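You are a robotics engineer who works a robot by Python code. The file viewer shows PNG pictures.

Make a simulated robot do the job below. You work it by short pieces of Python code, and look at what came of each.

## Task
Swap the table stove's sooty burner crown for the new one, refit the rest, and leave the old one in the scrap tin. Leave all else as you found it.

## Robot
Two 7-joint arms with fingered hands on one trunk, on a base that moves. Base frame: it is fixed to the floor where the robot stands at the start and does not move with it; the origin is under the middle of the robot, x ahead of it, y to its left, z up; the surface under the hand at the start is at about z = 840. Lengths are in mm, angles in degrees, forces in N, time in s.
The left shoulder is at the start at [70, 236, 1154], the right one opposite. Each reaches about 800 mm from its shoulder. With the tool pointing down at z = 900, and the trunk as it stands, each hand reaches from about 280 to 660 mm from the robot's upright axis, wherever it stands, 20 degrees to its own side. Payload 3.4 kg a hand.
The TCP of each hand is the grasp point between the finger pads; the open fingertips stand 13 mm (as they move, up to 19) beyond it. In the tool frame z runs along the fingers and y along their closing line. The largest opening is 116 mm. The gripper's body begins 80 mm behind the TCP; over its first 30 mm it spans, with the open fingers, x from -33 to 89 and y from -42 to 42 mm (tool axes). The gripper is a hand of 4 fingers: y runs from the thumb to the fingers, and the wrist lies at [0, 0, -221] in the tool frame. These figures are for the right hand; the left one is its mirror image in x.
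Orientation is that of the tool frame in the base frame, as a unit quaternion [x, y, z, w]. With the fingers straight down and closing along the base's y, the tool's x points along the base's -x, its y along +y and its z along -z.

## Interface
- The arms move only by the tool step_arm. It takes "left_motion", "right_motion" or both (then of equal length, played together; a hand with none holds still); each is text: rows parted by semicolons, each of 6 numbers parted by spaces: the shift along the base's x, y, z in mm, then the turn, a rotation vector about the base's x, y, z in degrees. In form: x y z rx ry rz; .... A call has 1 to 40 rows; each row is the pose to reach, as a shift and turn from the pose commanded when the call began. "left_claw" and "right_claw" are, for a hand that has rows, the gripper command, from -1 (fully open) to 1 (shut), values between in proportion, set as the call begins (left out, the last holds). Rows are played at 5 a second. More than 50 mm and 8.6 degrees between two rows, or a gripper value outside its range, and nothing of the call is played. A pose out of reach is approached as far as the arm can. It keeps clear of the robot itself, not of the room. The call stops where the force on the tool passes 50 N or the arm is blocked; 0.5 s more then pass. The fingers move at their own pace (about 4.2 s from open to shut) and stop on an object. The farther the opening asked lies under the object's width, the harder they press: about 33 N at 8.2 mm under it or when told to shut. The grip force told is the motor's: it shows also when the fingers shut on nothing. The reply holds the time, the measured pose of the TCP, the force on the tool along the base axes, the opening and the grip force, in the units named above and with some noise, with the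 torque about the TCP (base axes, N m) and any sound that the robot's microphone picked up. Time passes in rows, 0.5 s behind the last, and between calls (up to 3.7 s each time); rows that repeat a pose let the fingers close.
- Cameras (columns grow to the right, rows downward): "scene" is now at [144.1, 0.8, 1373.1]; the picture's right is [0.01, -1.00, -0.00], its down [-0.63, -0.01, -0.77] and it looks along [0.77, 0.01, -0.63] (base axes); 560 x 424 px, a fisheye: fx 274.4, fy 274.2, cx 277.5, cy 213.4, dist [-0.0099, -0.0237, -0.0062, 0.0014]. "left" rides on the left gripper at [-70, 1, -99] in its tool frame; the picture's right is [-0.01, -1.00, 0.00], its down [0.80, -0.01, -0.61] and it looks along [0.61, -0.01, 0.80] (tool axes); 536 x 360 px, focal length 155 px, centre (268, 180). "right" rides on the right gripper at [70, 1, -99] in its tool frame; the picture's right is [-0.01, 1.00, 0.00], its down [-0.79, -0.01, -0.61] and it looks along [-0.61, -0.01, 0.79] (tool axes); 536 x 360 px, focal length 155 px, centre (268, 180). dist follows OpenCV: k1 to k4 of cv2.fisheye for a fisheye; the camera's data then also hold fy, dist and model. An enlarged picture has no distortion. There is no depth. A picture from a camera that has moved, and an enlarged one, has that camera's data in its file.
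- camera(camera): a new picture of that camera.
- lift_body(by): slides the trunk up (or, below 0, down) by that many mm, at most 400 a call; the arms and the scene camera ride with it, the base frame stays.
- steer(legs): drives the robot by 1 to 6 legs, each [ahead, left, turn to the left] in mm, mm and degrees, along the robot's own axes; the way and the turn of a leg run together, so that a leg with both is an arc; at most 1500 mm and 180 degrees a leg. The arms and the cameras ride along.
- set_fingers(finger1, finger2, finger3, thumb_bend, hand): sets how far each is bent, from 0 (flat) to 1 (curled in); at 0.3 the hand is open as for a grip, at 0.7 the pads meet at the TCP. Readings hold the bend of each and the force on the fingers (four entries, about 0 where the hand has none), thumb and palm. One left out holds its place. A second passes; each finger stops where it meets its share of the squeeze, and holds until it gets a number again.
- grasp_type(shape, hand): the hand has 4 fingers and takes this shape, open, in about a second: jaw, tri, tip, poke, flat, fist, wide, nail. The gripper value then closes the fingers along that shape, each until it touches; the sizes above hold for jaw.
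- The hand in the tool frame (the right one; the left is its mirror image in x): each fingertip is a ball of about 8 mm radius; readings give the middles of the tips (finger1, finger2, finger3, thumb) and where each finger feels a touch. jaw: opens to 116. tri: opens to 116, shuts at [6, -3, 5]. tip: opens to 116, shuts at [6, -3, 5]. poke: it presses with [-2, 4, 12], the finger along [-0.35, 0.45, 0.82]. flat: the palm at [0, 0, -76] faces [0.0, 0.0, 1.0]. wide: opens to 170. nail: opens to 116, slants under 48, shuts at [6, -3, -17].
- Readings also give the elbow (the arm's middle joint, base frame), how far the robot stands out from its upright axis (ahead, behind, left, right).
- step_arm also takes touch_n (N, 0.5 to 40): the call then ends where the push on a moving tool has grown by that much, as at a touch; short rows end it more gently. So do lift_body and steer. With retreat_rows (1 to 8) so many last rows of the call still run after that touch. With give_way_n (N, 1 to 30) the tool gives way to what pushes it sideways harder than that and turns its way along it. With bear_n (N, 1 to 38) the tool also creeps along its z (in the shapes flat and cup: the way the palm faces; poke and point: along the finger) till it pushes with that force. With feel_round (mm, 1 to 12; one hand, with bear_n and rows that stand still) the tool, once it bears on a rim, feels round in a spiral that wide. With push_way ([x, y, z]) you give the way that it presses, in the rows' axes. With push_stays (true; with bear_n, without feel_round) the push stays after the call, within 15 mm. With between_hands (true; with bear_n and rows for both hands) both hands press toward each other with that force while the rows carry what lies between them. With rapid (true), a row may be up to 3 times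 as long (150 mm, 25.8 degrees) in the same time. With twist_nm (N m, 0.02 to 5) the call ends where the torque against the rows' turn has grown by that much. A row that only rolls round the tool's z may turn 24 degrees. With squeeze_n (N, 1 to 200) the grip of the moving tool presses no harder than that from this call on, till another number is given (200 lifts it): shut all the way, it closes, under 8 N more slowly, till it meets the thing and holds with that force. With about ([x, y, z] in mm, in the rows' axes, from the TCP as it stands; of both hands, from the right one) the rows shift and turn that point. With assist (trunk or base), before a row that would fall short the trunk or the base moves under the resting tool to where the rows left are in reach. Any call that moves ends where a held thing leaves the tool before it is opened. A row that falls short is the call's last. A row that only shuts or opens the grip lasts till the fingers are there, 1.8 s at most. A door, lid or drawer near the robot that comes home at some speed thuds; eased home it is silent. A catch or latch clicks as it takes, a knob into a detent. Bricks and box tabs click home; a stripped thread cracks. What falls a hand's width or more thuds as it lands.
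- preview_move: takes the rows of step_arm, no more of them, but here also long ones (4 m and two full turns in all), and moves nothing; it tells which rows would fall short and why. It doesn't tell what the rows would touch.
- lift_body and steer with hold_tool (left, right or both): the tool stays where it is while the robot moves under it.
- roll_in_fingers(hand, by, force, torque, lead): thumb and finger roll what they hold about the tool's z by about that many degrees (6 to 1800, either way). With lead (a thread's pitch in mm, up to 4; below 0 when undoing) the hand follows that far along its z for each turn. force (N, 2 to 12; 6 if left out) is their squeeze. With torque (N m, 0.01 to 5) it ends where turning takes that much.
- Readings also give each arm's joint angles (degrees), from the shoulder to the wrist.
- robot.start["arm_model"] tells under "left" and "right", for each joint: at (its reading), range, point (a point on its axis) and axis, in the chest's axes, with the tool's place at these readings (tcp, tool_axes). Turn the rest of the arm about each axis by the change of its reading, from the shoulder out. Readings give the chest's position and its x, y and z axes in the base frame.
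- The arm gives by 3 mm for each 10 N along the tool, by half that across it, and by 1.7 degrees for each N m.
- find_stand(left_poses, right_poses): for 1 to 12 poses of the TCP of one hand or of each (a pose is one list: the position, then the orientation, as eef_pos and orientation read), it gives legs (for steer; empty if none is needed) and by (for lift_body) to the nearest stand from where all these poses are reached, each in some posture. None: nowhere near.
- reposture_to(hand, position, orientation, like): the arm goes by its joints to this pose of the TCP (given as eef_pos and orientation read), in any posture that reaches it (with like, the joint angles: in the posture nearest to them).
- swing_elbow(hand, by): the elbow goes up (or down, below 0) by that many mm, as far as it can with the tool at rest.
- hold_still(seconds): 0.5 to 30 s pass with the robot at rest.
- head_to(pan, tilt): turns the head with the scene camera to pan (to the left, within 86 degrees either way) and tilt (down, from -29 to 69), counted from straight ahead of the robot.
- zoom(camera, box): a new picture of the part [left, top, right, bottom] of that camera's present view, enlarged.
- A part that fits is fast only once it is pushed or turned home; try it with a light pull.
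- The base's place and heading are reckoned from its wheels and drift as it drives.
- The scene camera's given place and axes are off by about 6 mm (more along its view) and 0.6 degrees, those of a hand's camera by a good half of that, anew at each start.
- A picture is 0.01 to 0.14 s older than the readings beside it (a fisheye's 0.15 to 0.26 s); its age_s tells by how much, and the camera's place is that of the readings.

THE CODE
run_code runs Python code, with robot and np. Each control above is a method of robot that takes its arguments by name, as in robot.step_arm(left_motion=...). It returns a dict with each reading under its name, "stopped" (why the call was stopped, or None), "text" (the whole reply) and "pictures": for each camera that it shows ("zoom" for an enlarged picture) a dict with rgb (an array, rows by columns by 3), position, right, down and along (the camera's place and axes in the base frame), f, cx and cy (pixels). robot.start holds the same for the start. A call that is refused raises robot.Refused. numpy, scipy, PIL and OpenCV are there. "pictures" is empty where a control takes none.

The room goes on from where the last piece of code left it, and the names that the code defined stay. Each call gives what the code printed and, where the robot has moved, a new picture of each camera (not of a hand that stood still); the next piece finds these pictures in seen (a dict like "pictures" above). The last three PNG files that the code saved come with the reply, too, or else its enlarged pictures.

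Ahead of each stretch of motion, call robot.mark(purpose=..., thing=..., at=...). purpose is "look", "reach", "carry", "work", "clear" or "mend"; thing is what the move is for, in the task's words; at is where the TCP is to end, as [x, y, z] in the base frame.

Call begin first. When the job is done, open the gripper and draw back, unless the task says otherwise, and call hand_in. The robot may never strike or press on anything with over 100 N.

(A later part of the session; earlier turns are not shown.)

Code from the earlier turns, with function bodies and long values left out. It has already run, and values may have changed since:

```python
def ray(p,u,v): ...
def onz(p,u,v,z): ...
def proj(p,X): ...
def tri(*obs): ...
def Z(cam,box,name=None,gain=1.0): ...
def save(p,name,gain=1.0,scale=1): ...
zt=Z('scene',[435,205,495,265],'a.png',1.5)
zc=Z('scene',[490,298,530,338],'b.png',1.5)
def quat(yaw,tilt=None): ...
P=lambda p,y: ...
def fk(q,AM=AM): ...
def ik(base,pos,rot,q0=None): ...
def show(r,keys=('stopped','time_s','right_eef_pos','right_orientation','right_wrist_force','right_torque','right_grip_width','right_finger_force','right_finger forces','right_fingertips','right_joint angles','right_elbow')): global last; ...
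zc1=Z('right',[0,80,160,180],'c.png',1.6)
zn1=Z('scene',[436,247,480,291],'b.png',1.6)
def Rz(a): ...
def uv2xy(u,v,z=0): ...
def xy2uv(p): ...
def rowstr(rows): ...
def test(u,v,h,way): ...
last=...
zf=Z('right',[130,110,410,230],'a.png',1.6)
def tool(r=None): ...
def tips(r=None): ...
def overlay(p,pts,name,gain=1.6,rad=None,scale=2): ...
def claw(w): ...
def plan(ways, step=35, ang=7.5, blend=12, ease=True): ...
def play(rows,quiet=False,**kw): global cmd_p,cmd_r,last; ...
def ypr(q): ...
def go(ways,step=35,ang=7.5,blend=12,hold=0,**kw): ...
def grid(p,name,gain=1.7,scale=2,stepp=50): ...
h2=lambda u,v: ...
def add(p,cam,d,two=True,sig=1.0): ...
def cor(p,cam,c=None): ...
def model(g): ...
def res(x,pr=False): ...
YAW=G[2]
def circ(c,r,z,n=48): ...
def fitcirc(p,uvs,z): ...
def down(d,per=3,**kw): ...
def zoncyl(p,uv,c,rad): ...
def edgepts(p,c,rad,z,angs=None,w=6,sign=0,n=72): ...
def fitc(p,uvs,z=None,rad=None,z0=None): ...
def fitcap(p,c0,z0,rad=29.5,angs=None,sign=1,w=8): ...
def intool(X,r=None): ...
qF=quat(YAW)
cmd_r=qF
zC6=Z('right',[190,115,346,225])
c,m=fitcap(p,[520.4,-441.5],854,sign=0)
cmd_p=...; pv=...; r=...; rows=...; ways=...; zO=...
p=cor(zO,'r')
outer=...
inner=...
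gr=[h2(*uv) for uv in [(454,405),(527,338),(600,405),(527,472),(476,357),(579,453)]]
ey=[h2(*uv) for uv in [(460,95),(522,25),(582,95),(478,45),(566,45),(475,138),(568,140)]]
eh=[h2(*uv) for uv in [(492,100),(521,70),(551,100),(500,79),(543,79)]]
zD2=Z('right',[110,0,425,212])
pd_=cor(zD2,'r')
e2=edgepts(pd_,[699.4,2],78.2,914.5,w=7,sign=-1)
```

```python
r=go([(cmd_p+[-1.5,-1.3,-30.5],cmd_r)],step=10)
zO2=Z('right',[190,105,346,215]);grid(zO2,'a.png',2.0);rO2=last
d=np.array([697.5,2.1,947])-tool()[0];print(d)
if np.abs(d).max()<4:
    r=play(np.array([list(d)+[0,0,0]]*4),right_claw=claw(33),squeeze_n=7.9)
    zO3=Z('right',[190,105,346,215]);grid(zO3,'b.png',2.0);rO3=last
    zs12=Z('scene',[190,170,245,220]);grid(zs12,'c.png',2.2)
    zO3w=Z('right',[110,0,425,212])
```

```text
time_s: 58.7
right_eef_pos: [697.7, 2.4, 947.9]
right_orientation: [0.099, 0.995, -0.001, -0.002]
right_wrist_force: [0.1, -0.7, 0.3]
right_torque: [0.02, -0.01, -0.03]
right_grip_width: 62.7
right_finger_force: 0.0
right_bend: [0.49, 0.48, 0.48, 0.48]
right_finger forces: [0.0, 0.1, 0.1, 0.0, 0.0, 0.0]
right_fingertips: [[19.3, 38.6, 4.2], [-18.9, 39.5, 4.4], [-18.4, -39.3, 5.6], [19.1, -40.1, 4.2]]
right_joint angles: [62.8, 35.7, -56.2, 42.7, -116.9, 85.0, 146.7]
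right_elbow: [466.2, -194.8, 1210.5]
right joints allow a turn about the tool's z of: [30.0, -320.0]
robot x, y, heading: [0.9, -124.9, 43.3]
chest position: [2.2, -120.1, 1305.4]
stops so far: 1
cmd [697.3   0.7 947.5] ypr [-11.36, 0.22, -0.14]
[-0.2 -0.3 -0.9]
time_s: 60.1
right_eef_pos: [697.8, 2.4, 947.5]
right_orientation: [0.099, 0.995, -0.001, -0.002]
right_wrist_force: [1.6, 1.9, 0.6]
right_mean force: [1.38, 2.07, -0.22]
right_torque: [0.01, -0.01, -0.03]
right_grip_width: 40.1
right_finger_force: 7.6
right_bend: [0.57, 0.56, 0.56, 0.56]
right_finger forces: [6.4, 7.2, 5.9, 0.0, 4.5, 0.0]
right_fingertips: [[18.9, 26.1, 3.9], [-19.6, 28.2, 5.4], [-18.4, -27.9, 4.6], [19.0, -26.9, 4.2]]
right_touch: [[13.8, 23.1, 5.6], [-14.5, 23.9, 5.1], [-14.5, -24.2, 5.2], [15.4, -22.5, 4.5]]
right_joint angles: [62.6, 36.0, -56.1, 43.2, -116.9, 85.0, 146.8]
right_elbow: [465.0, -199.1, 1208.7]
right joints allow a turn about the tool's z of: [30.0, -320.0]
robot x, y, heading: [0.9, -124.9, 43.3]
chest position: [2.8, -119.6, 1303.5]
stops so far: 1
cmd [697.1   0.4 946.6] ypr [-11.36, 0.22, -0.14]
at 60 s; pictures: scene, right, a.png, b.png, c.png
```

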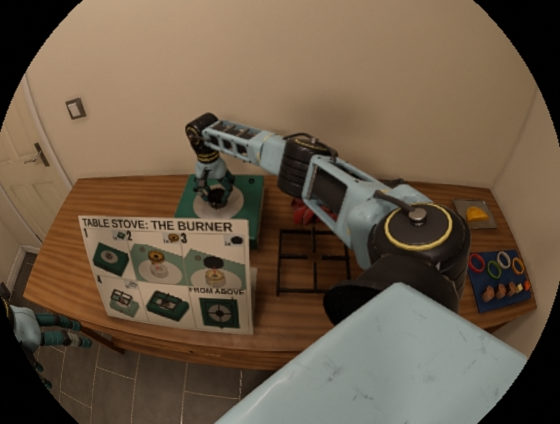

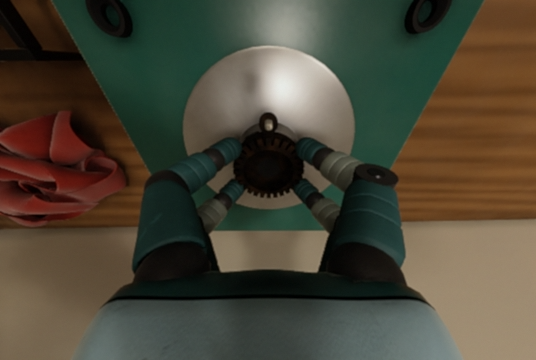

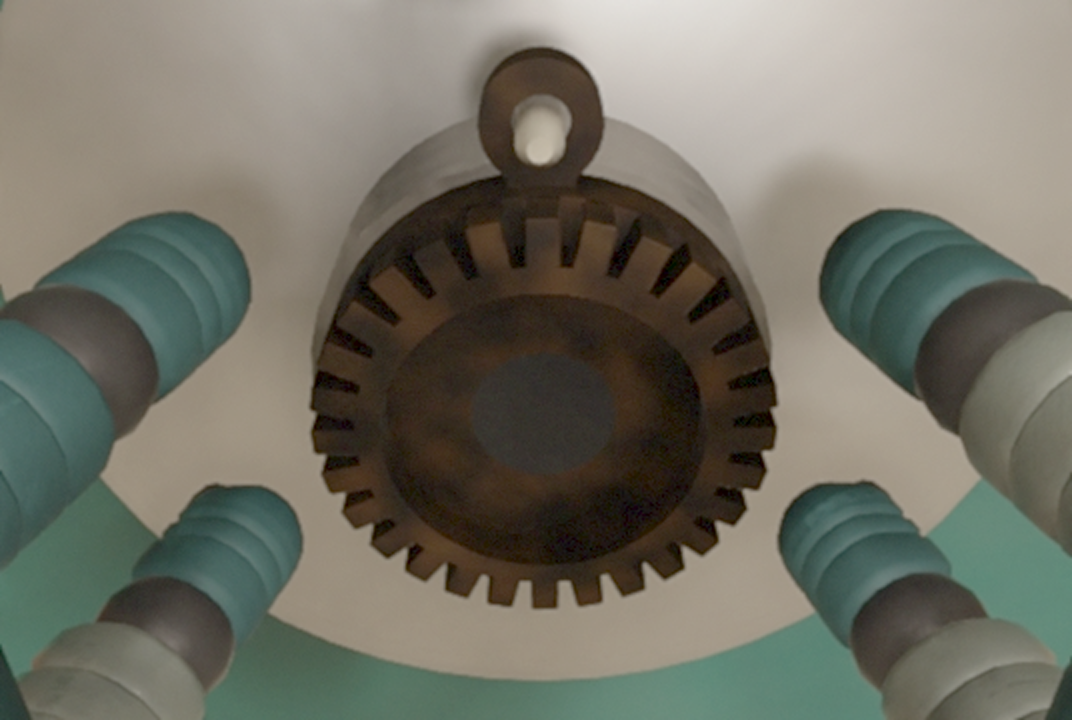

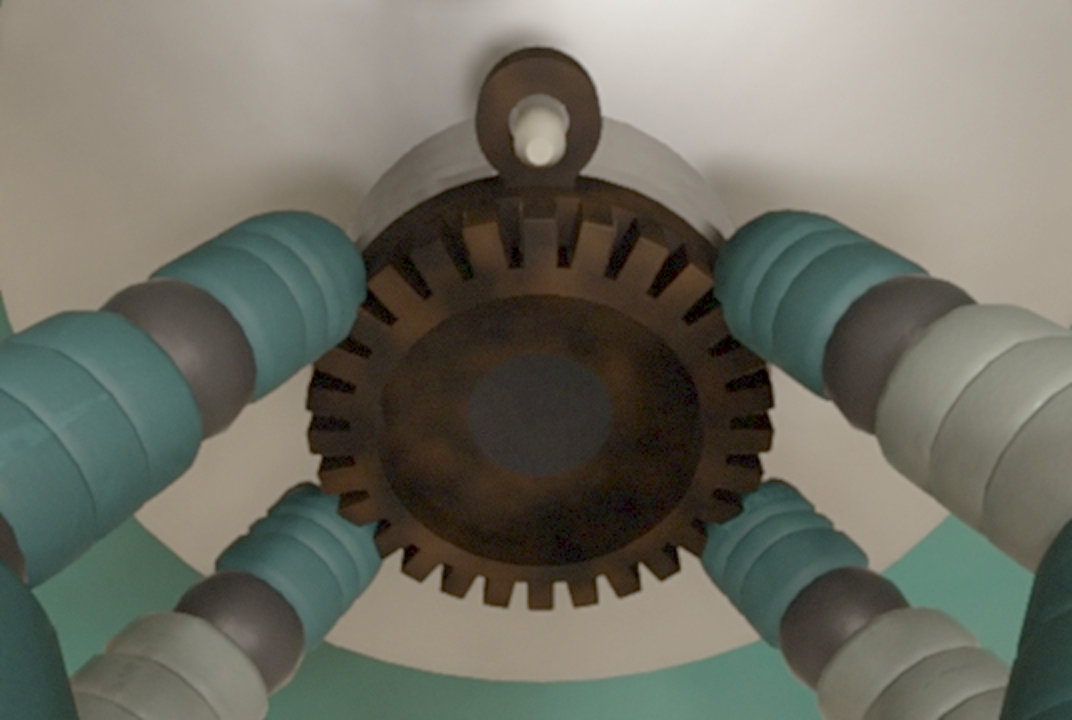

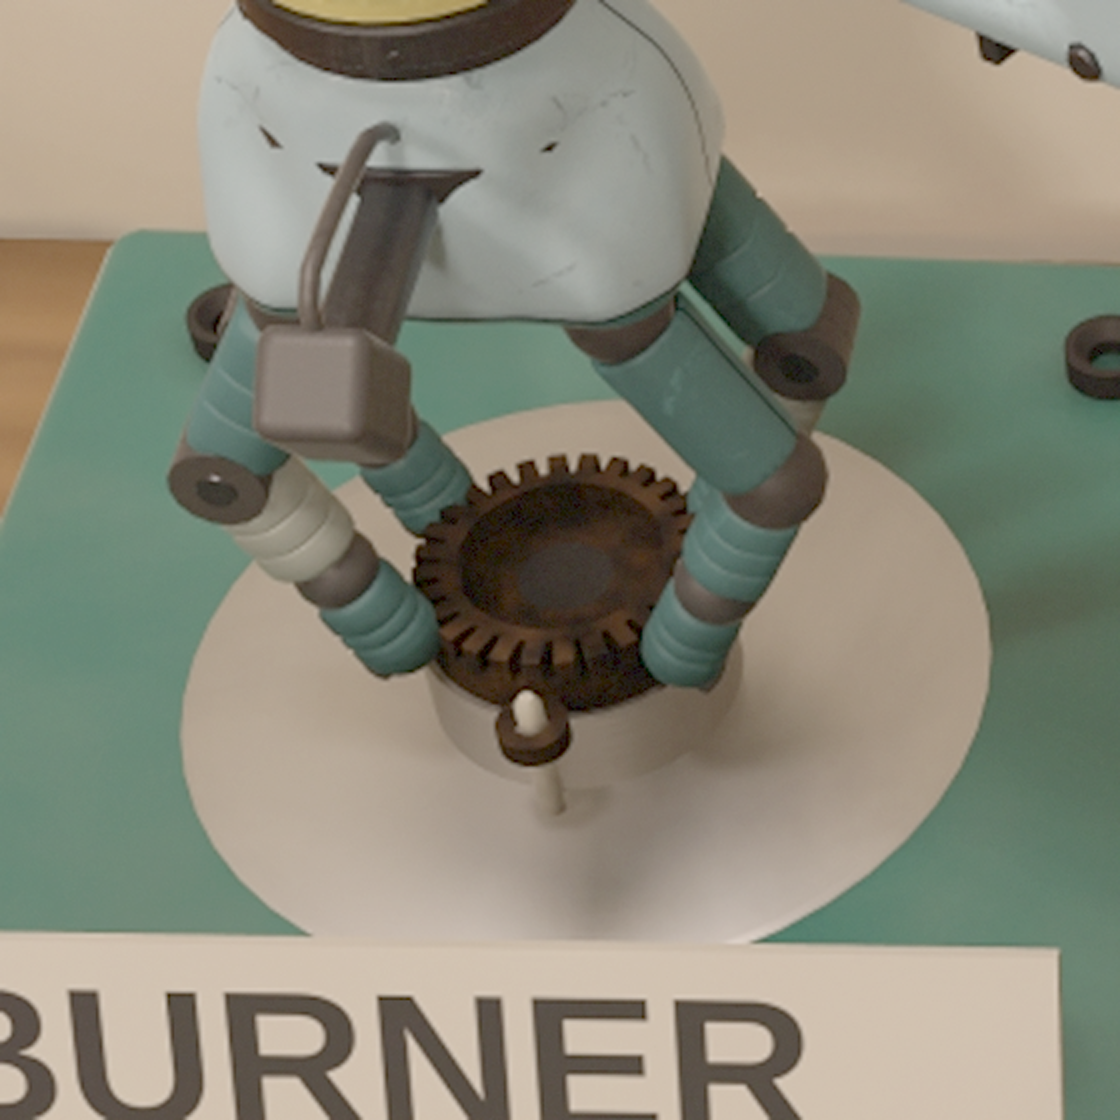

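```python
OLDg=tool();OLDcmd=(cmd_p.copy(),cmd_r)
robot.mark(purpose='carry',thing='sooty burner crown',at=[684,-600,868])
rows=np.array([[0.3,0.5,z,0,0,0] for z in (2,5,9,13,18,23,28,33,37,40)])
r=play(rows,touch_n=9)
rO4=last
zO4=Z('right',[190,85,346,205]);grid(zO4,'a.png',2.0)
zs13=Z('scene',[190,165,245,215]);grid(zs13,'b.png',2.2)
zO4w=Z('right',[110,0,425,212])
for uv in [(68,174),(279,154),(453,292),(215,321)]: print('tin rim',onz(cor(zt,'s'),*uv,868))
for uv in [(266,170),(363,297),(437,155)]: print('tin rim r',onz(cor(zc1,'r'),*uv,868))
print(tri((cor(zt,'s'),453,292),(cor(zc1,'r'),266,170)),tri((cor(zt,'s'),279,154),(cor(zc1,'r'),363,297)),onz(cor(zf,'r'),*h2(8,185),868))
```

```text
time_s: 62.8
right_eef_pos: [698.3, 2.0, 987.0]
right_orientation: [0.099, 0.995, -0.001, -0.002]
right_wrist_force: [0.6, 0.1, -1.0]
right_torque: [-0.01, 0.01, 0.01]
right_grip_width: 40.1
right_finger_force: 7.7
right_bend: [0.57, 0.56, 0.56, 0.56]
right_finger forces: [6.0, 6.0, 6.5, 0.0, 5.3, 0.0]
right_fingertips: [[18.9, 26.1, 3.9], [-18.9, 27.5, 4.3], [-18.4, -27.9, 4.6], [19.0, -26.9, 4.2]]
right_touch: [[14.4, 23.1, 5.5], [-15.2, 23.3, 4.8], [-14.9, -24.4, 5.5], [15.0, -22.6, 4.5]]
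right_joint angles: [65.1, 38.4, -55.6, 48.3, -116.2, 90.1, 149.0]
right_elbow: [472.1, -204.3, 1220.4]
right joints allow a turn about the tool's z of: [20.0, -320.0]
robot x, y, heading: [0.9, -124.9, 43.3]
chest position: [3.1, -120.5, 1303.9]
stops so far: 1
cmd [697.4   0.9 986.6] ypr [-11.36, 0.22, -0.14]
tin rim [ 750.9 -540.9  868. ]
tin rim [ 770.4 -676.3  868. ]
tin rim [ 655.5 -691.8  868. ]
tin rim [ 633.5 -553.1  868. ]
tin rim r [ 650.5 -688.5  868. ]
tin rim r [ 765.3 -674.8  868. ]
tin rim r [ 627.5 -550.3  868. ]
(array([ 647.2, -679.8,  876.1]), [0.5, 0.5]) (array([ 758.2, -663.1,  878. ]), [0.2, 0.2]) [ 628.5 -550.4  868. ]
at 63 s; pictures: scene, right, a.png, b.png
```

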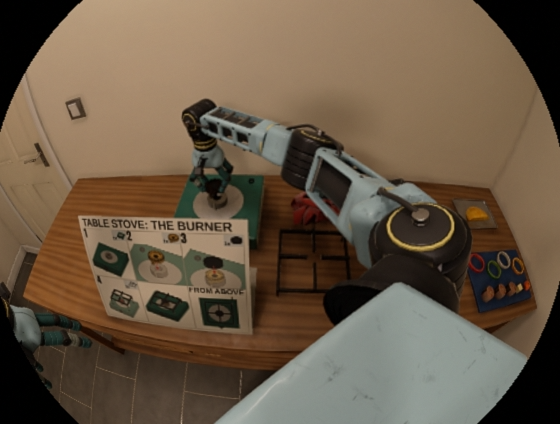

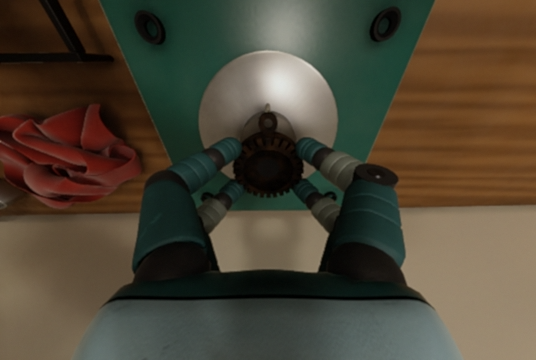

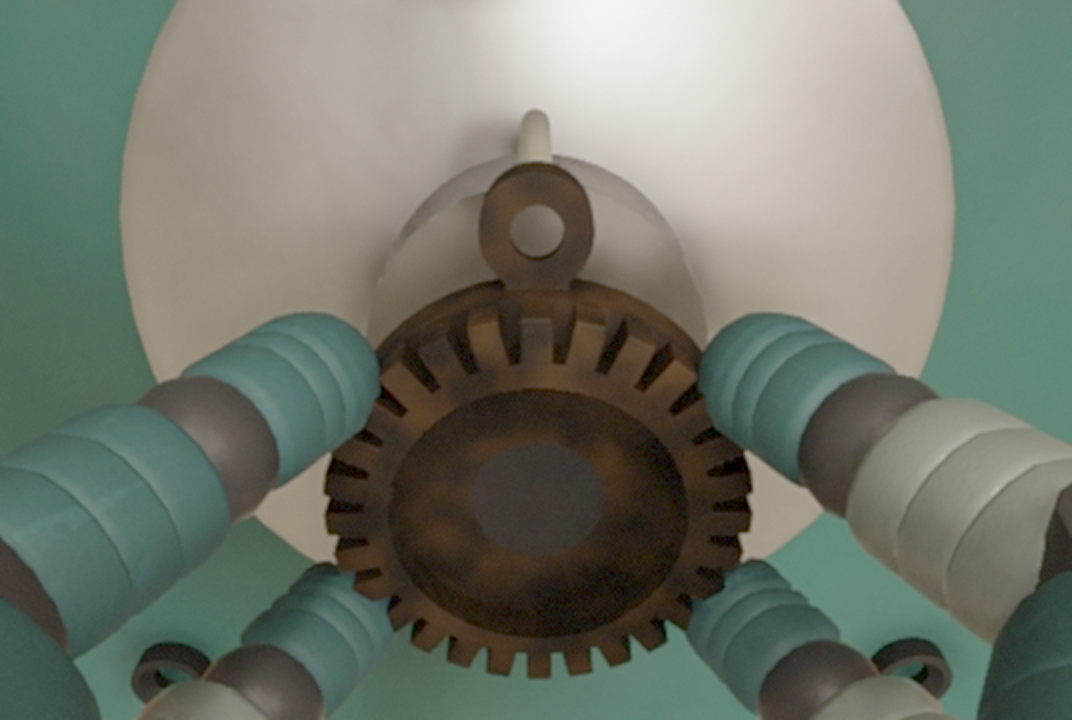

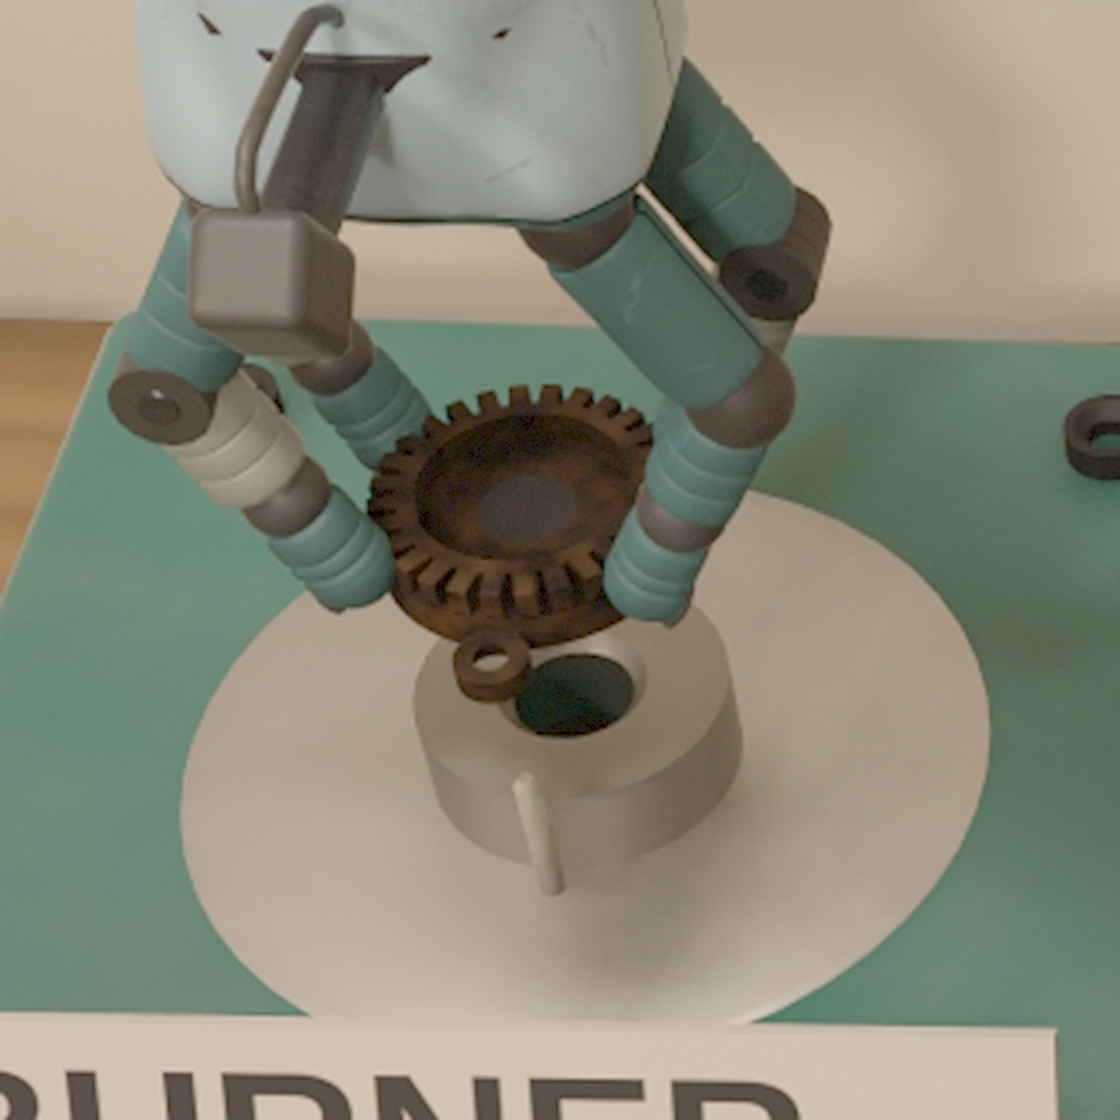

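```python
qT=quat(-20,Rz(-36).apply([0,-19,0]))
ways=[([672,-120,1003],qF),([655,-380,985],quat(-15,Rz(-36).apply([0,-9,0]))),([682,-592,945],qT),([686,-598,915],qT),([687,-599,866],qT)]
rows=plan(ways,step=36,blend=14);pv=robot.preview_move(right_motion=rowstr(rows));print(pv['text'])
if 'every row' in pv['text']:
    r=go(ways[:-1],step=36,blend=14)
    zTn=Z('right',[110,60,425,272]);grid(zTn,'a.png',2.0)
    zs14=Z('scene',[196,178,238,218]);grid(zs14,'b.png',2.0)
```

```text
every row is in reach
right fingertips at the last pose, as now bent (base frame): [[681.0, -568.0, 854.0], [716.0, -579.0, 866.0], [696.0, -631.0, 870.0], [662.0, -618.0, 859.0]]
time_s: 68.2
right_eef_pos: [688.5, -596.3, 915.6]
right_orientation: [0.173, 0.971, -0.071, 0.148]
right_wrist_force: [-0.1, -0.5, -1.2]
right_torque: [0.02, 0.01, -0.03]
right_grip_width: 40.6
right_finger_force: 8.0
right_bend: [0.57, 0.56, 0.56, 0.56]
right_finger forces: [6.4, 6.7, 7.2, 0.1, 6.9, 0.0]
right_fingertips: [[18.9, 26.1, 3.9], [-18.9, 27.5, 4.3], [-19.4, -29.2, 4.4], [19.0, -26.9, 4.2]]
right_touch: [[14.6, 23.1, 3.7], [-15.3, 24.1, 3.8], [-14.8, -25.7, 4.0], [15.3, -22.9, 4.0]]
right_joint angles: [37.7, 95.2, -99.5, 49.9, -45.7, 33.0, 94.7]
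right_elbow: [400.8, -444.5, 1300.0]
right joints allow a turn about the tool's z of: [80.0, -270.0]
robot x, y, heading: [0.9, -124.9, 43.3]
chest position: [1.7, -123.1, 1303.8]
stops so far: 1
cmd [ 686. -598.  915.] ypr [-19.37, -18.18, -5.24]
at 68 s; pictures: scene, right, a.png, b.png
```

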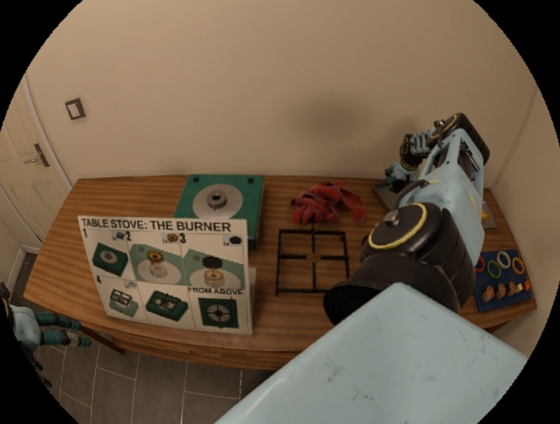

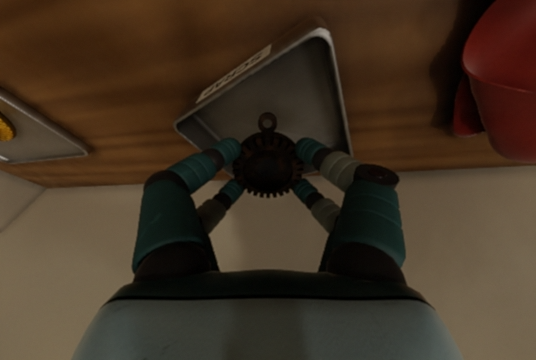

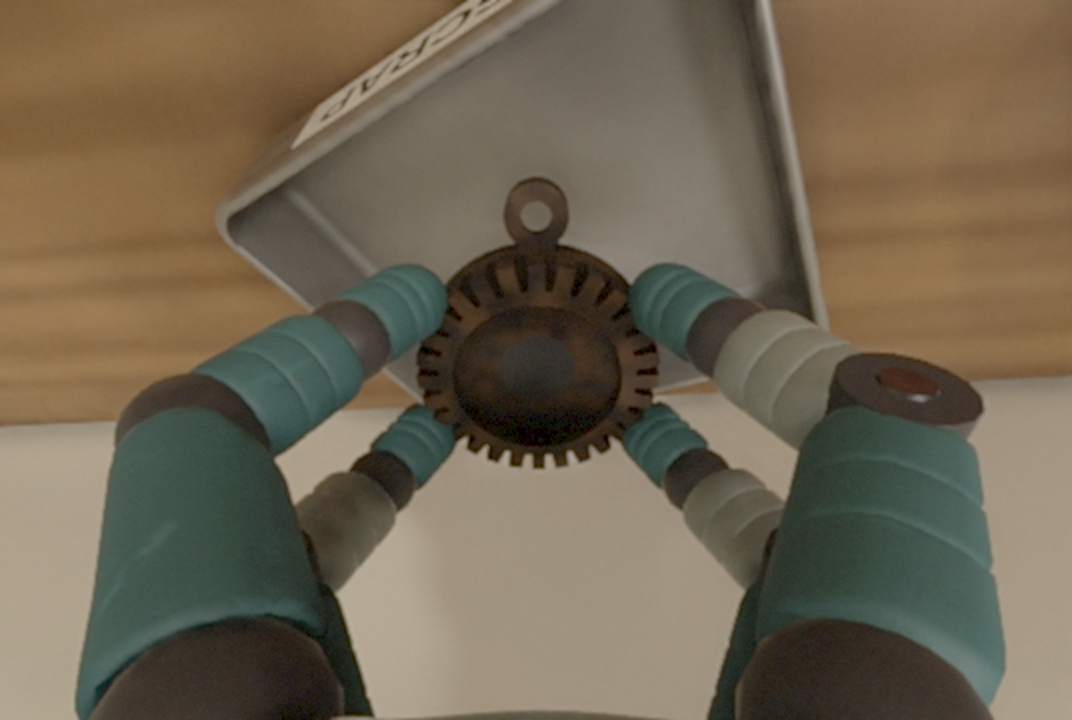

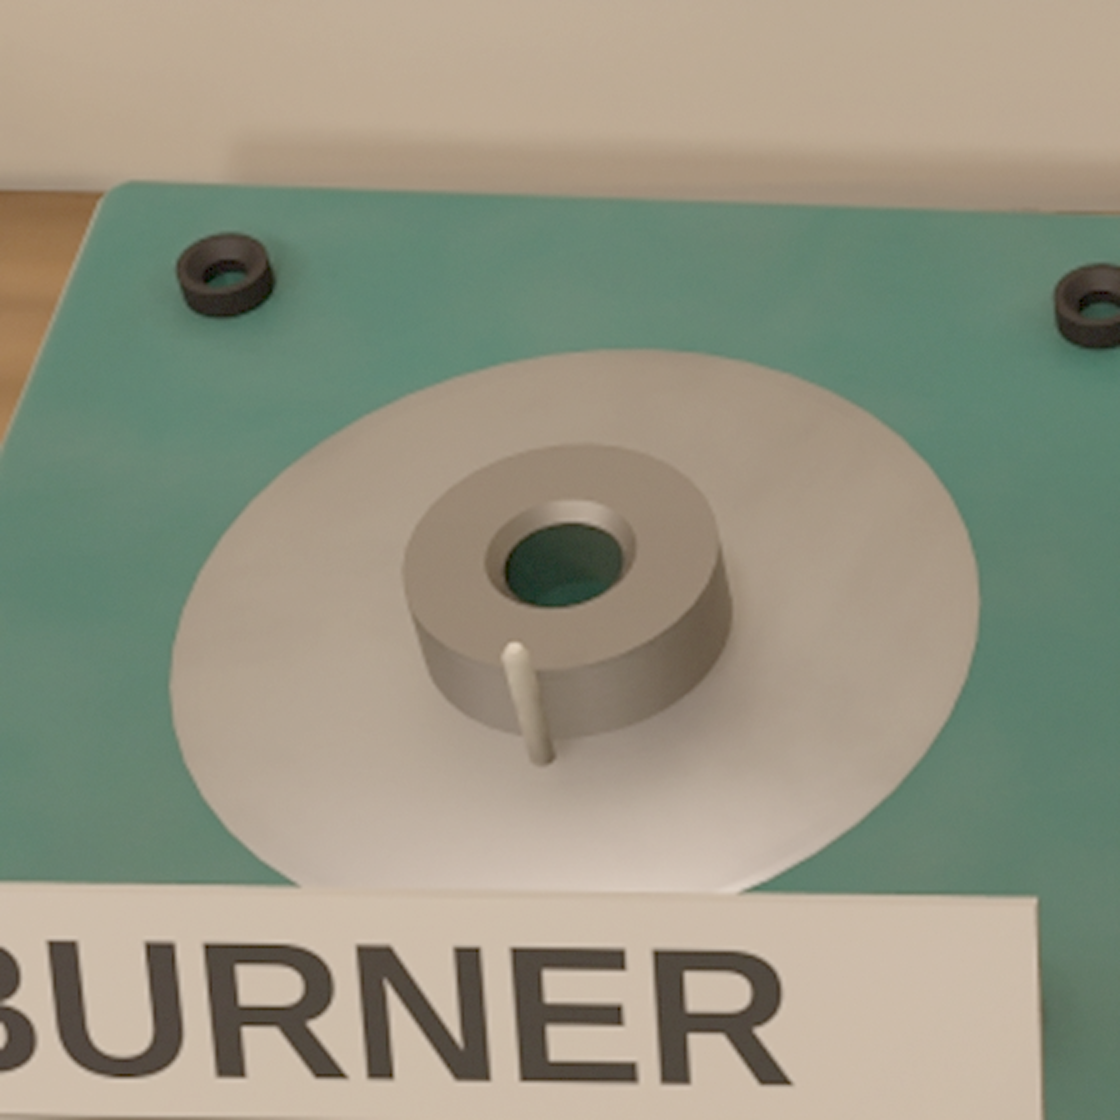

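```python
p=cor(seen['right'],'r');pz=cor(zTn,'r')
print(tri((pz,*h2(213,218)),(cor(zt,'s'),453,292),(cor(zc1,'r'),266,170)))
for z in (872,876): print(onz(p,328,25,z),onz(pz,*h2(213,218),z),onz(pz,*h2(828,330),z),onz(pz,*h2(415,398),z),onz(pz,*h2(690,386),z))
qT2=quat(-18,Rz(-36).apply([0,-16,0]))
ways=[([688,-601,884],qT2),([688,-601,862],qT2)]
print(robot.preview_move(right_motion=rowstr(plan(ways,step=12)))['text'])
print(ik((0.9,-124.9,43.3,150),[690,-600,868],qT2,np.array(last['right_joint angles'])))
```

```text
(array([ 645.5, -676.5,  877.7]), [1.6, 1.3, 0.9])
[ 628.6 -542.5  872. ] [ 647.1 -680.3  872. ] [ 738.7 -526.2  872. ] [ 736.2 -672.2  872. ] [ 756.  -569.3  872. ]
[ 627.7 -543.   876. ] [ 645.5 -676.   876. ] [ 734.  -527.2  876. ] [ 731.5 -668.2  876. ] [ 750.6 -568.8  876. ]
every row is in reach
right fingertips at the last pose, as now bent (base frame): [[681.0, -570.0, 851.0], [716.0, -580.0, 861.0], [698.0, -634.0, 865.0], [664.0, -621.0, 855.0]]
(array([ 25. ,  78.2, -94. ,  24.8, -27.9,  40.6,  78.5]), np.float64(0.04109536906614022), array([ 417.7, -416. , 1226.7]))
at 68 s; pictures: scene
```

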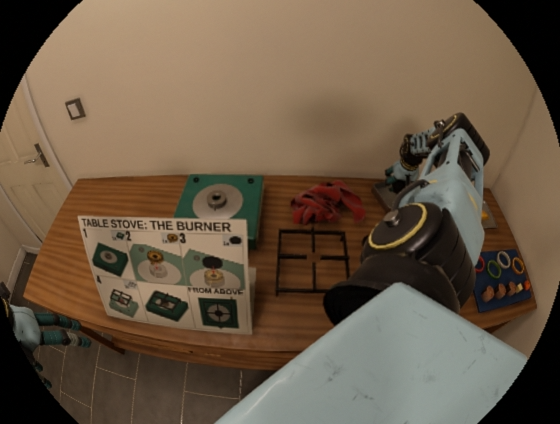

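```python
r=go([([688,-602,882],qT)],step=14,quiet=True);print(r['stopped'],r['right_eef_pos'],r['right_wrist_force'])
if not r['stopped']: r=down(22,2,touch_n=2.5)
zTn=Z('right',[110,20,425,232]);grid(zTn,'a.png',2.0)
```

```text
None [689.5, -600.7, 883.4] [-0.3, 0.6, -0.7]
time_s: 71.2
right_eef_pos: [689.9, -602.7, 874.8]
right_orientation: [0.173, 0.971, -0.071, 0.148]
right_wrist_force: [0.3, -0.4, -0.8]
right_torque: [0.01, 0.02, -0.01]
right_grip_width: 40.7
right_finger_force: 8.5
right_bend: [0.57, 0.56, 0.56, 0.56]
right_finger forces: [6.0, 6.8, 6.7, 0.0, 6.7, 0.1]
right_fingertips: [[18.9, 26.1, 3.9], [-18.9, 27.5, 4.3], [-18.6, -28.4, 4.1], [19.0, -26.9, 4.2]]
right_touch: [[15.4, 23.0, 3.9], [-14.7, 24.1, 4.3], [-15.0, -24.4, 5.1], [16.0, -22.9, 3.4]]
right_joint angles: [32.8, 85.4, -103.9, 37.7, -28.8, 32.1, 84.3]
right_elbow: [413.9, -430.7, 1258.9]
right joints allow a turn about the tool's z of: [90.0, -260.0]
robot x, y, heading: [0.9, -124.9, 43.3]
chest position: [1.7, -123.0, 1303.8]
stops so far: 1
stopped in row 5 (right hand): the force on the tool changed by as much as was asked; the commanded pose now lies on the row's line, as far along as the tool got
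cmd [ 689.9 -602.7  874.8] ypr [-19.37, -18.18, -5.24]
at 71 s; pictures: scene, right, a.png
```

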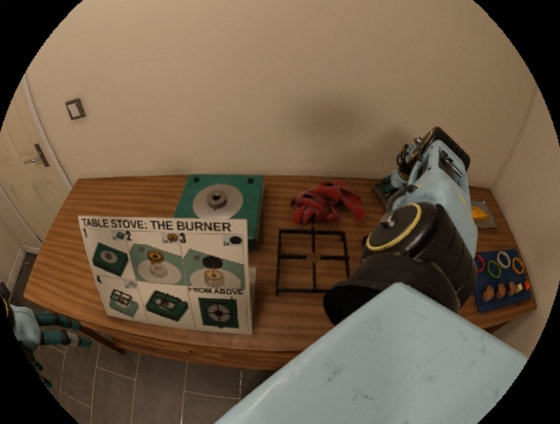

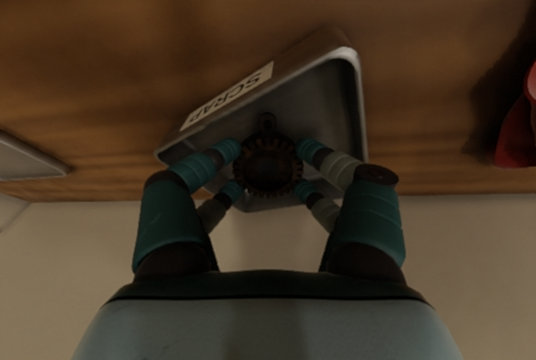

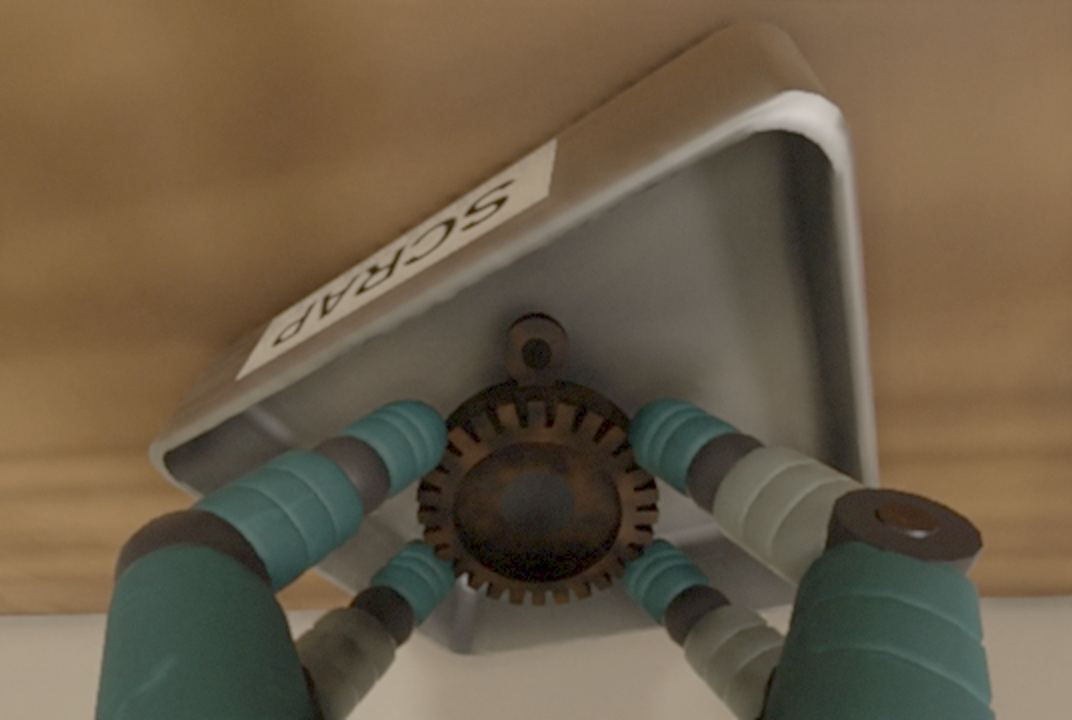

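```python
cmd_r=qT
robot.mark(purpose='clear',thing='sooty burner crown',at=[675,-595,945])
r=play(np.array([[0,0,-0.5,0,0,0]]*2),right_claw=claw(62))
zTn=Z('right',[110,20,425,232]);grid(zTn,'a.png',2.0)
p1=cor(zn1,'s')
print(tri((p1,272,238),(cor(zc,'s'),236,225)),tri((p1,273,325),(cor(zc,'s'),252,288)))
for z in (862,866,870):
    a=onz(p1,272,238,z);b=onz(p1,273,324,z-3);print(z,a,b,np.degrees(np.arctan2(*(a-b)[1::-1])),np.linalg.norm((a-b)[:2]))
print('board',[onz(p1,*uv,843) for uv in [(67,154),(296,161),(406,384),(160,378)]],'yellow',onz(p1,186,520,855),onz(p1,125,403,855),'blue',onz(p1,460,80,845),onz(p1,505,185,845))
```

```text
time_s: 72.5
right_eef_pos: [689.8, -601.4, 876.5]
right_orientation: [0.173, 0.971, -0.071, 0.148]
right_wrist_force: [-0.9, 0.4, 0.2]
right_torque: [-0.01, -0.01, 0.01]
right_grip_width: 60.6
right_finger_force: 0.0
right_bend: [0.49, 0.49, 0.49, 0.48]
right_finger forces: [0.0, 0.1, 0.1, 0.1, 0.0, 0.1]
right_fingertips: [[19.1, 37.8, 3.8], [-18.8, 39.2, 4.1], [-18.9, -38.1, 4.7], [19.0, -39.3, 4.0]]
right_joint angles: [32.6, 85.1, -103.9, 37.1, -28.4, 32.3, 84.0]
right_elbow: [416.5, -424.9, 1258.2]
right joints allow a turn about the tool's z of: [90.0, -260.0]
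robot x, y, heading: [0.9, -124.9, 43.3]
chest position: [1.4, -122.8, 1303.8]
stops so far: 1
cmd [ 689.9 -602.7  874.3] ypr [-19.37, -18.18, -5.24]
(array([ 353.9, -624.3,  866.4]), [0.2, 0.2]) (array([ 324.7, -605.8,  863.1]), [0.6, 0.6])
862 [ 354.9 -628.5  862. ] [ 325.5 -609.9  859. ] -32.27031689843056 34.79941248909116
866 [ 353.8 -624.8  866. ] [ 324.5 -606.3  863. ] -32.25074047203302 34.56989964932571
870 [ 352.7 -621.1  870. ] [ 323.6 -602.8  867. ] -32.230902371190645 34.3403908992125
board [array([ 406.3, -588.5,  843. ]), array([ 387.8, -676.6,  843. ]), array([ 300.2, -657.8,  843. ]), array([ 317.8, -569.7,  843. ])] yellow [ 268.5 -538.4  855. ] [ 309.1 -542.   855. ] blue [ 408.2 -764.5  845. ] [ 363.8 -749.   845. ]
at 73 s; pictures: scene, right, a.png
```

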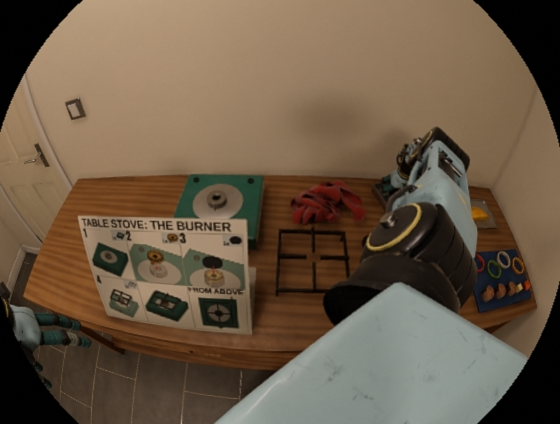

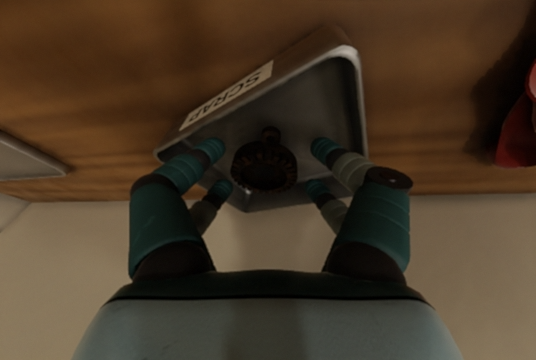

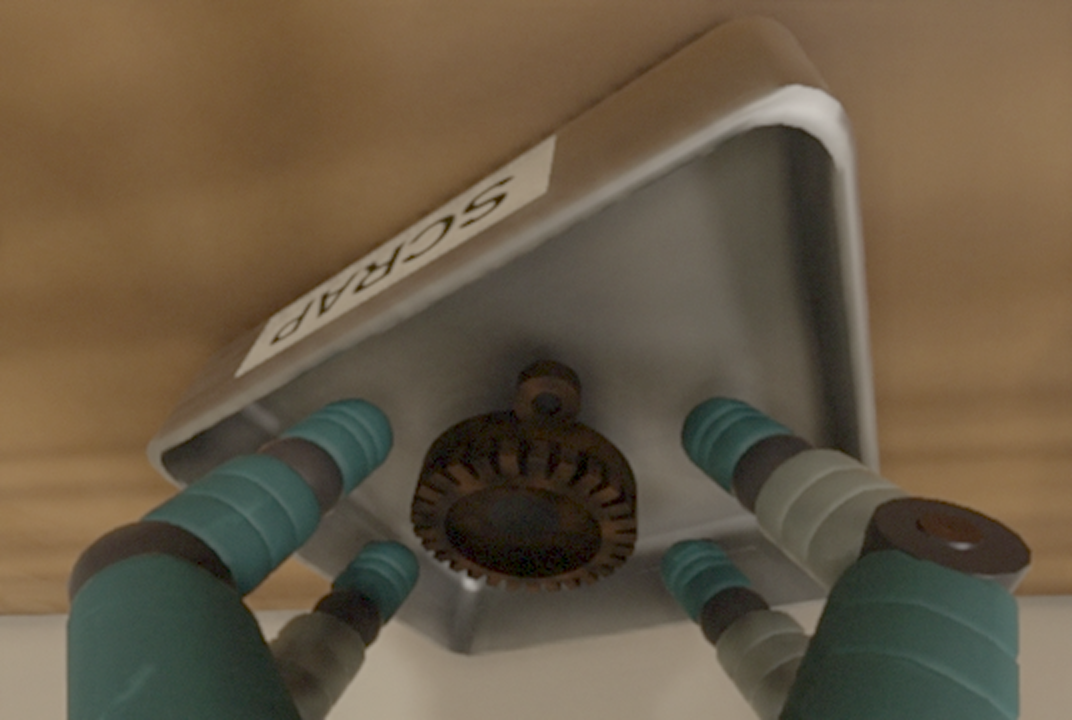

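```python
qN=quat(-32)
cmd_p=tool()[0]
ways=[(cmd_p+[-10,6,60],qT),([420,-620,950],quat(-30)),([353,-624,938],qN),([353,-624,905],qN),([353,-624,868],qN)]
rows=plan(ways,step=36,blend=12);pv=robot.preview_move(right_motion=rowstr(rows));print(pv['text'])
if 'every row' in pv['text']:
    robot.mark(purpose='reach',thing='new burner crown',at=[353,-624,871])
    r=go(ways[:-1],step=36,blend=12)
    zN=Z('right',[190,90,345,200]);grid(zN,'a.png',1.8)
    zs15=Z('scene',[365,170,425,220]);grid(zs15,'b.png',2.0)
```

```text
every row is in reach
right fingertips at the last pose, as now bent (base frame): [[356.0, -582.0, 863.0], [389.0, -601.0, 863.0], [347.0, -667.0, 862.0], [315.0, -647.0, 863.0]]
time_s: 76.7
right_eef_pos: [354.1, -624.5, 904.5]
right_orientation: [0.278, 0.961, 0.0, -0.003]
right_wrist_force: [0.1, -0.4, -0.1]
right_torque: [-0.03, 0.04, -0.01]
right_grip_width: 60.9
right_finger_force: 0.1
right_bend: [0.49, 0.49, 0.49, 0.48]
right_finger forces: [0.1, 0.0, 0.1, 0.0, 0.0, 0.0]
right_fingertips: [[19.1, 37.8, 3.8], [-18.8, 39.2, 4.1], [-18.9, -38.1, 4.7], [19.0, -39.3, 4.0]]
right_joint angles: [55.0, 133.2, -135.4, 92.1, -37.9, 27.2, 80.1]
right_elbow: [249.7, -505.0, 1389.5]
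right joints allow a turn about the tool's z of: [160.0, -270.0]
robot x, y, heading: [0.9, -124.9, 43.3]
chest position: [-0.8, -122.0, 1304.2]
stops so far: 1
cmd [ 353. -624.  905.] ypr [-32.27, 0.33, -0.1]
at 77 s; pictures: scene, right, a.png, b.png
```

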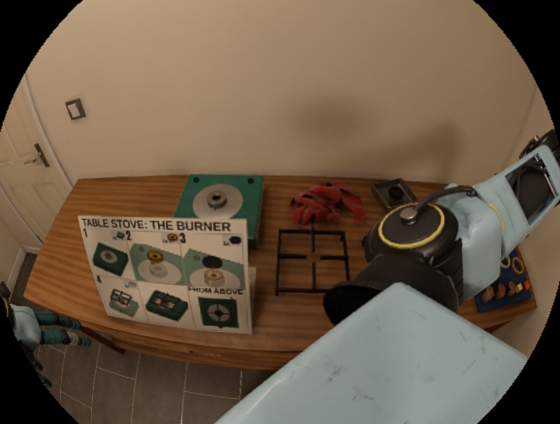

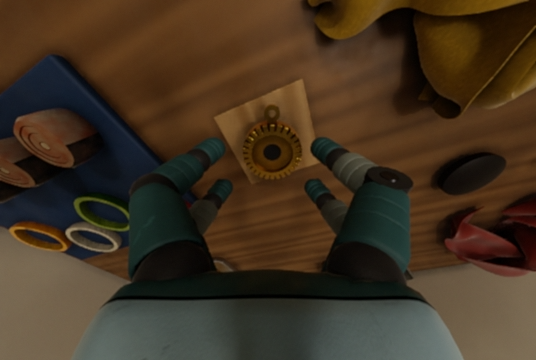

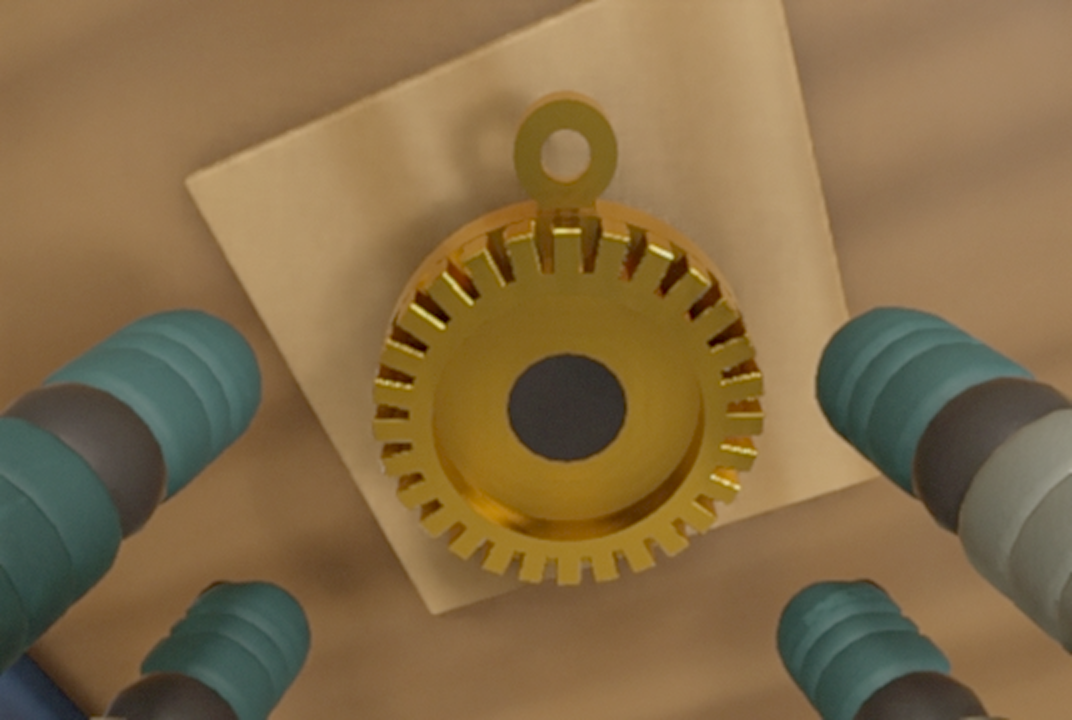

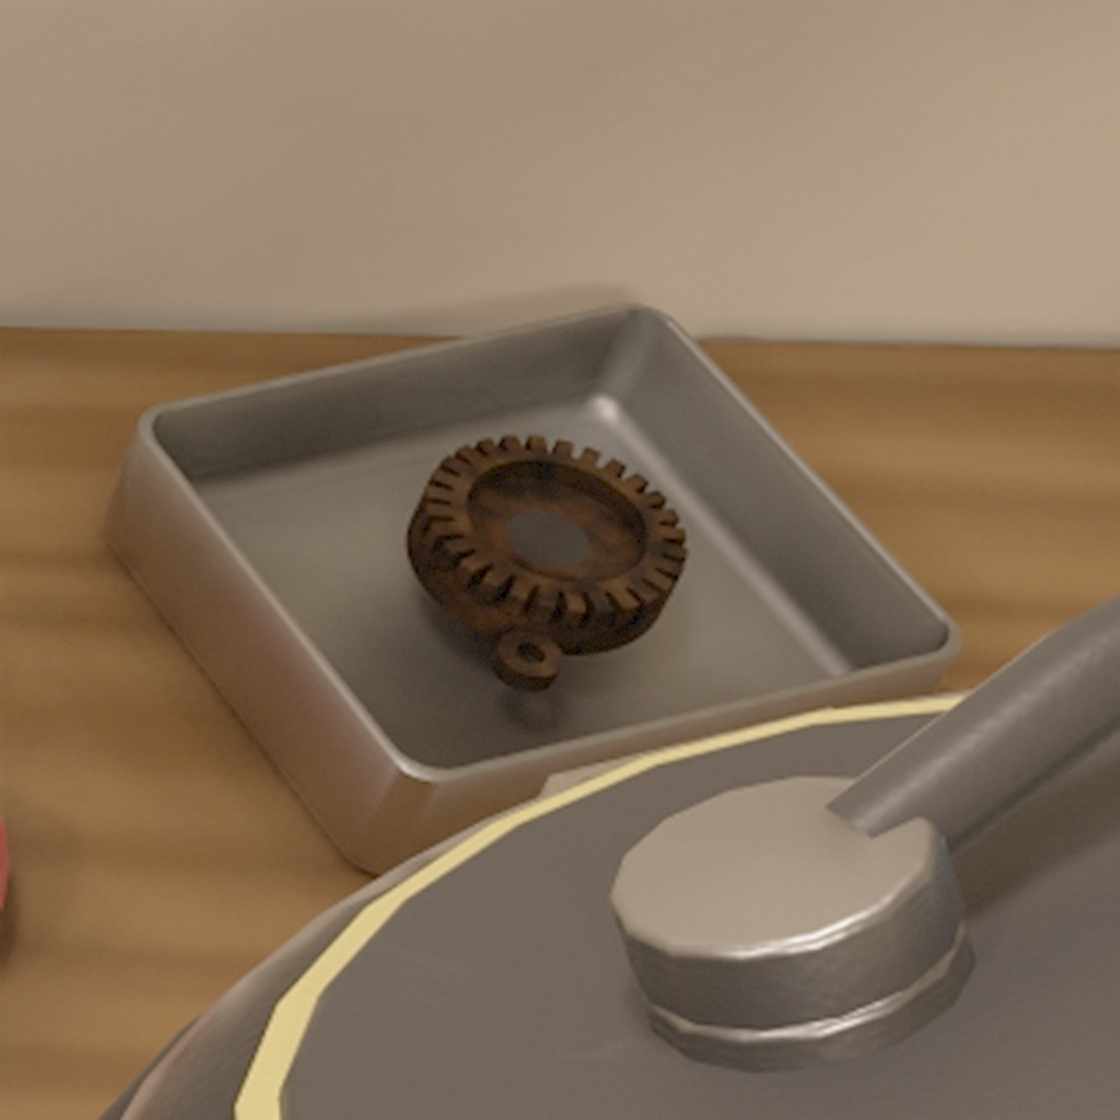

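```python
rN=last;p=cor(zN,'r')
outerN=[h2(*uv) for uv in [(567,231),(617,238),(661,254),(701,281),(732,314),(753,353),(763,383),(764,423),(755,462),(737,497),(712,525),(680,550),(645,569),(607,580),(569,584),(530,581),(492,572),(457,554),(426,530),(401,500),(383,466),(374,430),(375,390),(386,349),(406,312),(437,278),(476,252),(520,238)]]
cN,m=fitc(p,outerN,rad=27.5,z0=872);print(cN,m,intool(cN))
cO,m=fitc(cor(zO,'r'),outer,rad=27.5,z0=948);print('old',cO,m)
g,m=fitcap(p,onz(p,*h2(567,407),cN[2]-6),cN[2]-6,rad=8.92,sign=0,w=4);print('grey',g,m)
ehN=[h2(*uv) for uv in [(541,155),(565,129),(590,155),(565,184)]];e_,m=fitc(p,ehN,z=cN[2]-9);print('eye',e_)
print('yaw',np.degrees(np.arctan2(cN[1]-e_[1],cN[0]-e_[0])),np.hypot(cN[1]-e_[1],cN[0]-e_[0]))
# the old crown as it sat in the hand
po=cor(zO4,'r');oo=[h2(*uv) for uv in [(538,317),(593,322),(645,341),(750,478),(750,520),(738,560),(716,596),(690,622),(655,646),(618,663),(578,673),(538,677),(499,673),(459,664),(422,647),(361,595),(339,562),(327,523),(329,480),(434,345),(483,323)]]
c4,m=fitc(po,oo,rad=27.5,z0=988);print('old in hand',c4,m,intool(c4,rO4))
```

```text
[355.85, -620.44, 876.51] 0.1 [0.53, 4.41, 27.99]
old [697.14, 2.14, 948.01] 0.08
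grey [ 357.1 -621.2  867.7] 0.01
eye [326.73, -602.47, 3.25]
yaw -31.678803818960002 34.21834741772316
old in hand [698.11, 1.91, 986.38] 0.03 [0.17, -0.12, 0.62]
at 77 s; pictures: none, as the robot has not moved
```

```python
d=np.array([356.4,-620.8,875.5])-tool()[0]
r=go([(cmd_p+d*[1,1,.6],quat(-31.6)),(cmd_p+d,quat(-31.6))],step=10,blend=3)
zN2=Z('right',[190,105,346,215]);grid(zN2,'a.png',1.8);rN2=last
p=cor(zN2,'r');g,m=fitcap(p,[356.5,-620.8],868.5,rad=8.92,sign=0,w=10);print('grey',g,m,intool(g))
for zz,rr in ((zO2,rO2),(zO3,rO3),(zO4,rO4)):
    P_=tool(rr)[0];g,m=fitcap(cor(zz,'r'),P_,P_[2]-6,rad=8.92,sign=0,w=5);print('old grey',g,m,intool(g,rr))
```

```text
time_s: 78.0
right_eef_pos: [354.5, -620.7, 874.9]
right_orientation: [0.273, 0.962, 0.0, -0.003]
right_wrist_force: [-0.4, -0.6, -0.1]
right_torque: [0.0, -0.02, 0.06]
right_grip_width: 60.9
right_finger_force: 0.2
right_bend: [0.49, 0.49, 0.49, 0.48]
right_finger forces: [0.1, 0.1, 0.1, 0.1, 0.2, 0.1]
right_fingertips: [[19.1, 37.8, 3.8], [-18.8, 39.2, 4.1], [-18.9, -38.1, 4.7], [19.0, -39.3, 4.0]]
right_joint angles: [60.1, 129.5, -140.7, 89.0, -37.2, 24.9, 79.4]
right_elbow: [256.4, -508.7, 1365.0]
right joints allow a turn about the tool's z of: [160.0, -270.0]
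robot x, y, heading: [0.9, -124.9, 43.3]
chest position: [-0.6, -122.1, 1304.2]
stops so far: 1
cmd [ 355.3 -620.3  876. ] ypr [-31.69, 0.33, -0.09]
grey [ 357.2 -621.2  867.4] 0.01 [-2.63, 1.01, 7.53]
old grey [698.5   3.4 942.2] 0.07 [-0.57, 1.16, 5.74]
old grey [698.1   3.2 942.6] 0.07 [-0.19, 0.82, 4.89]
old grey [698.2   1.8 981.2] 0.07 [-0.01, -0.18, 5.79]
at 78 s; pictures: scene, right, a.png
```

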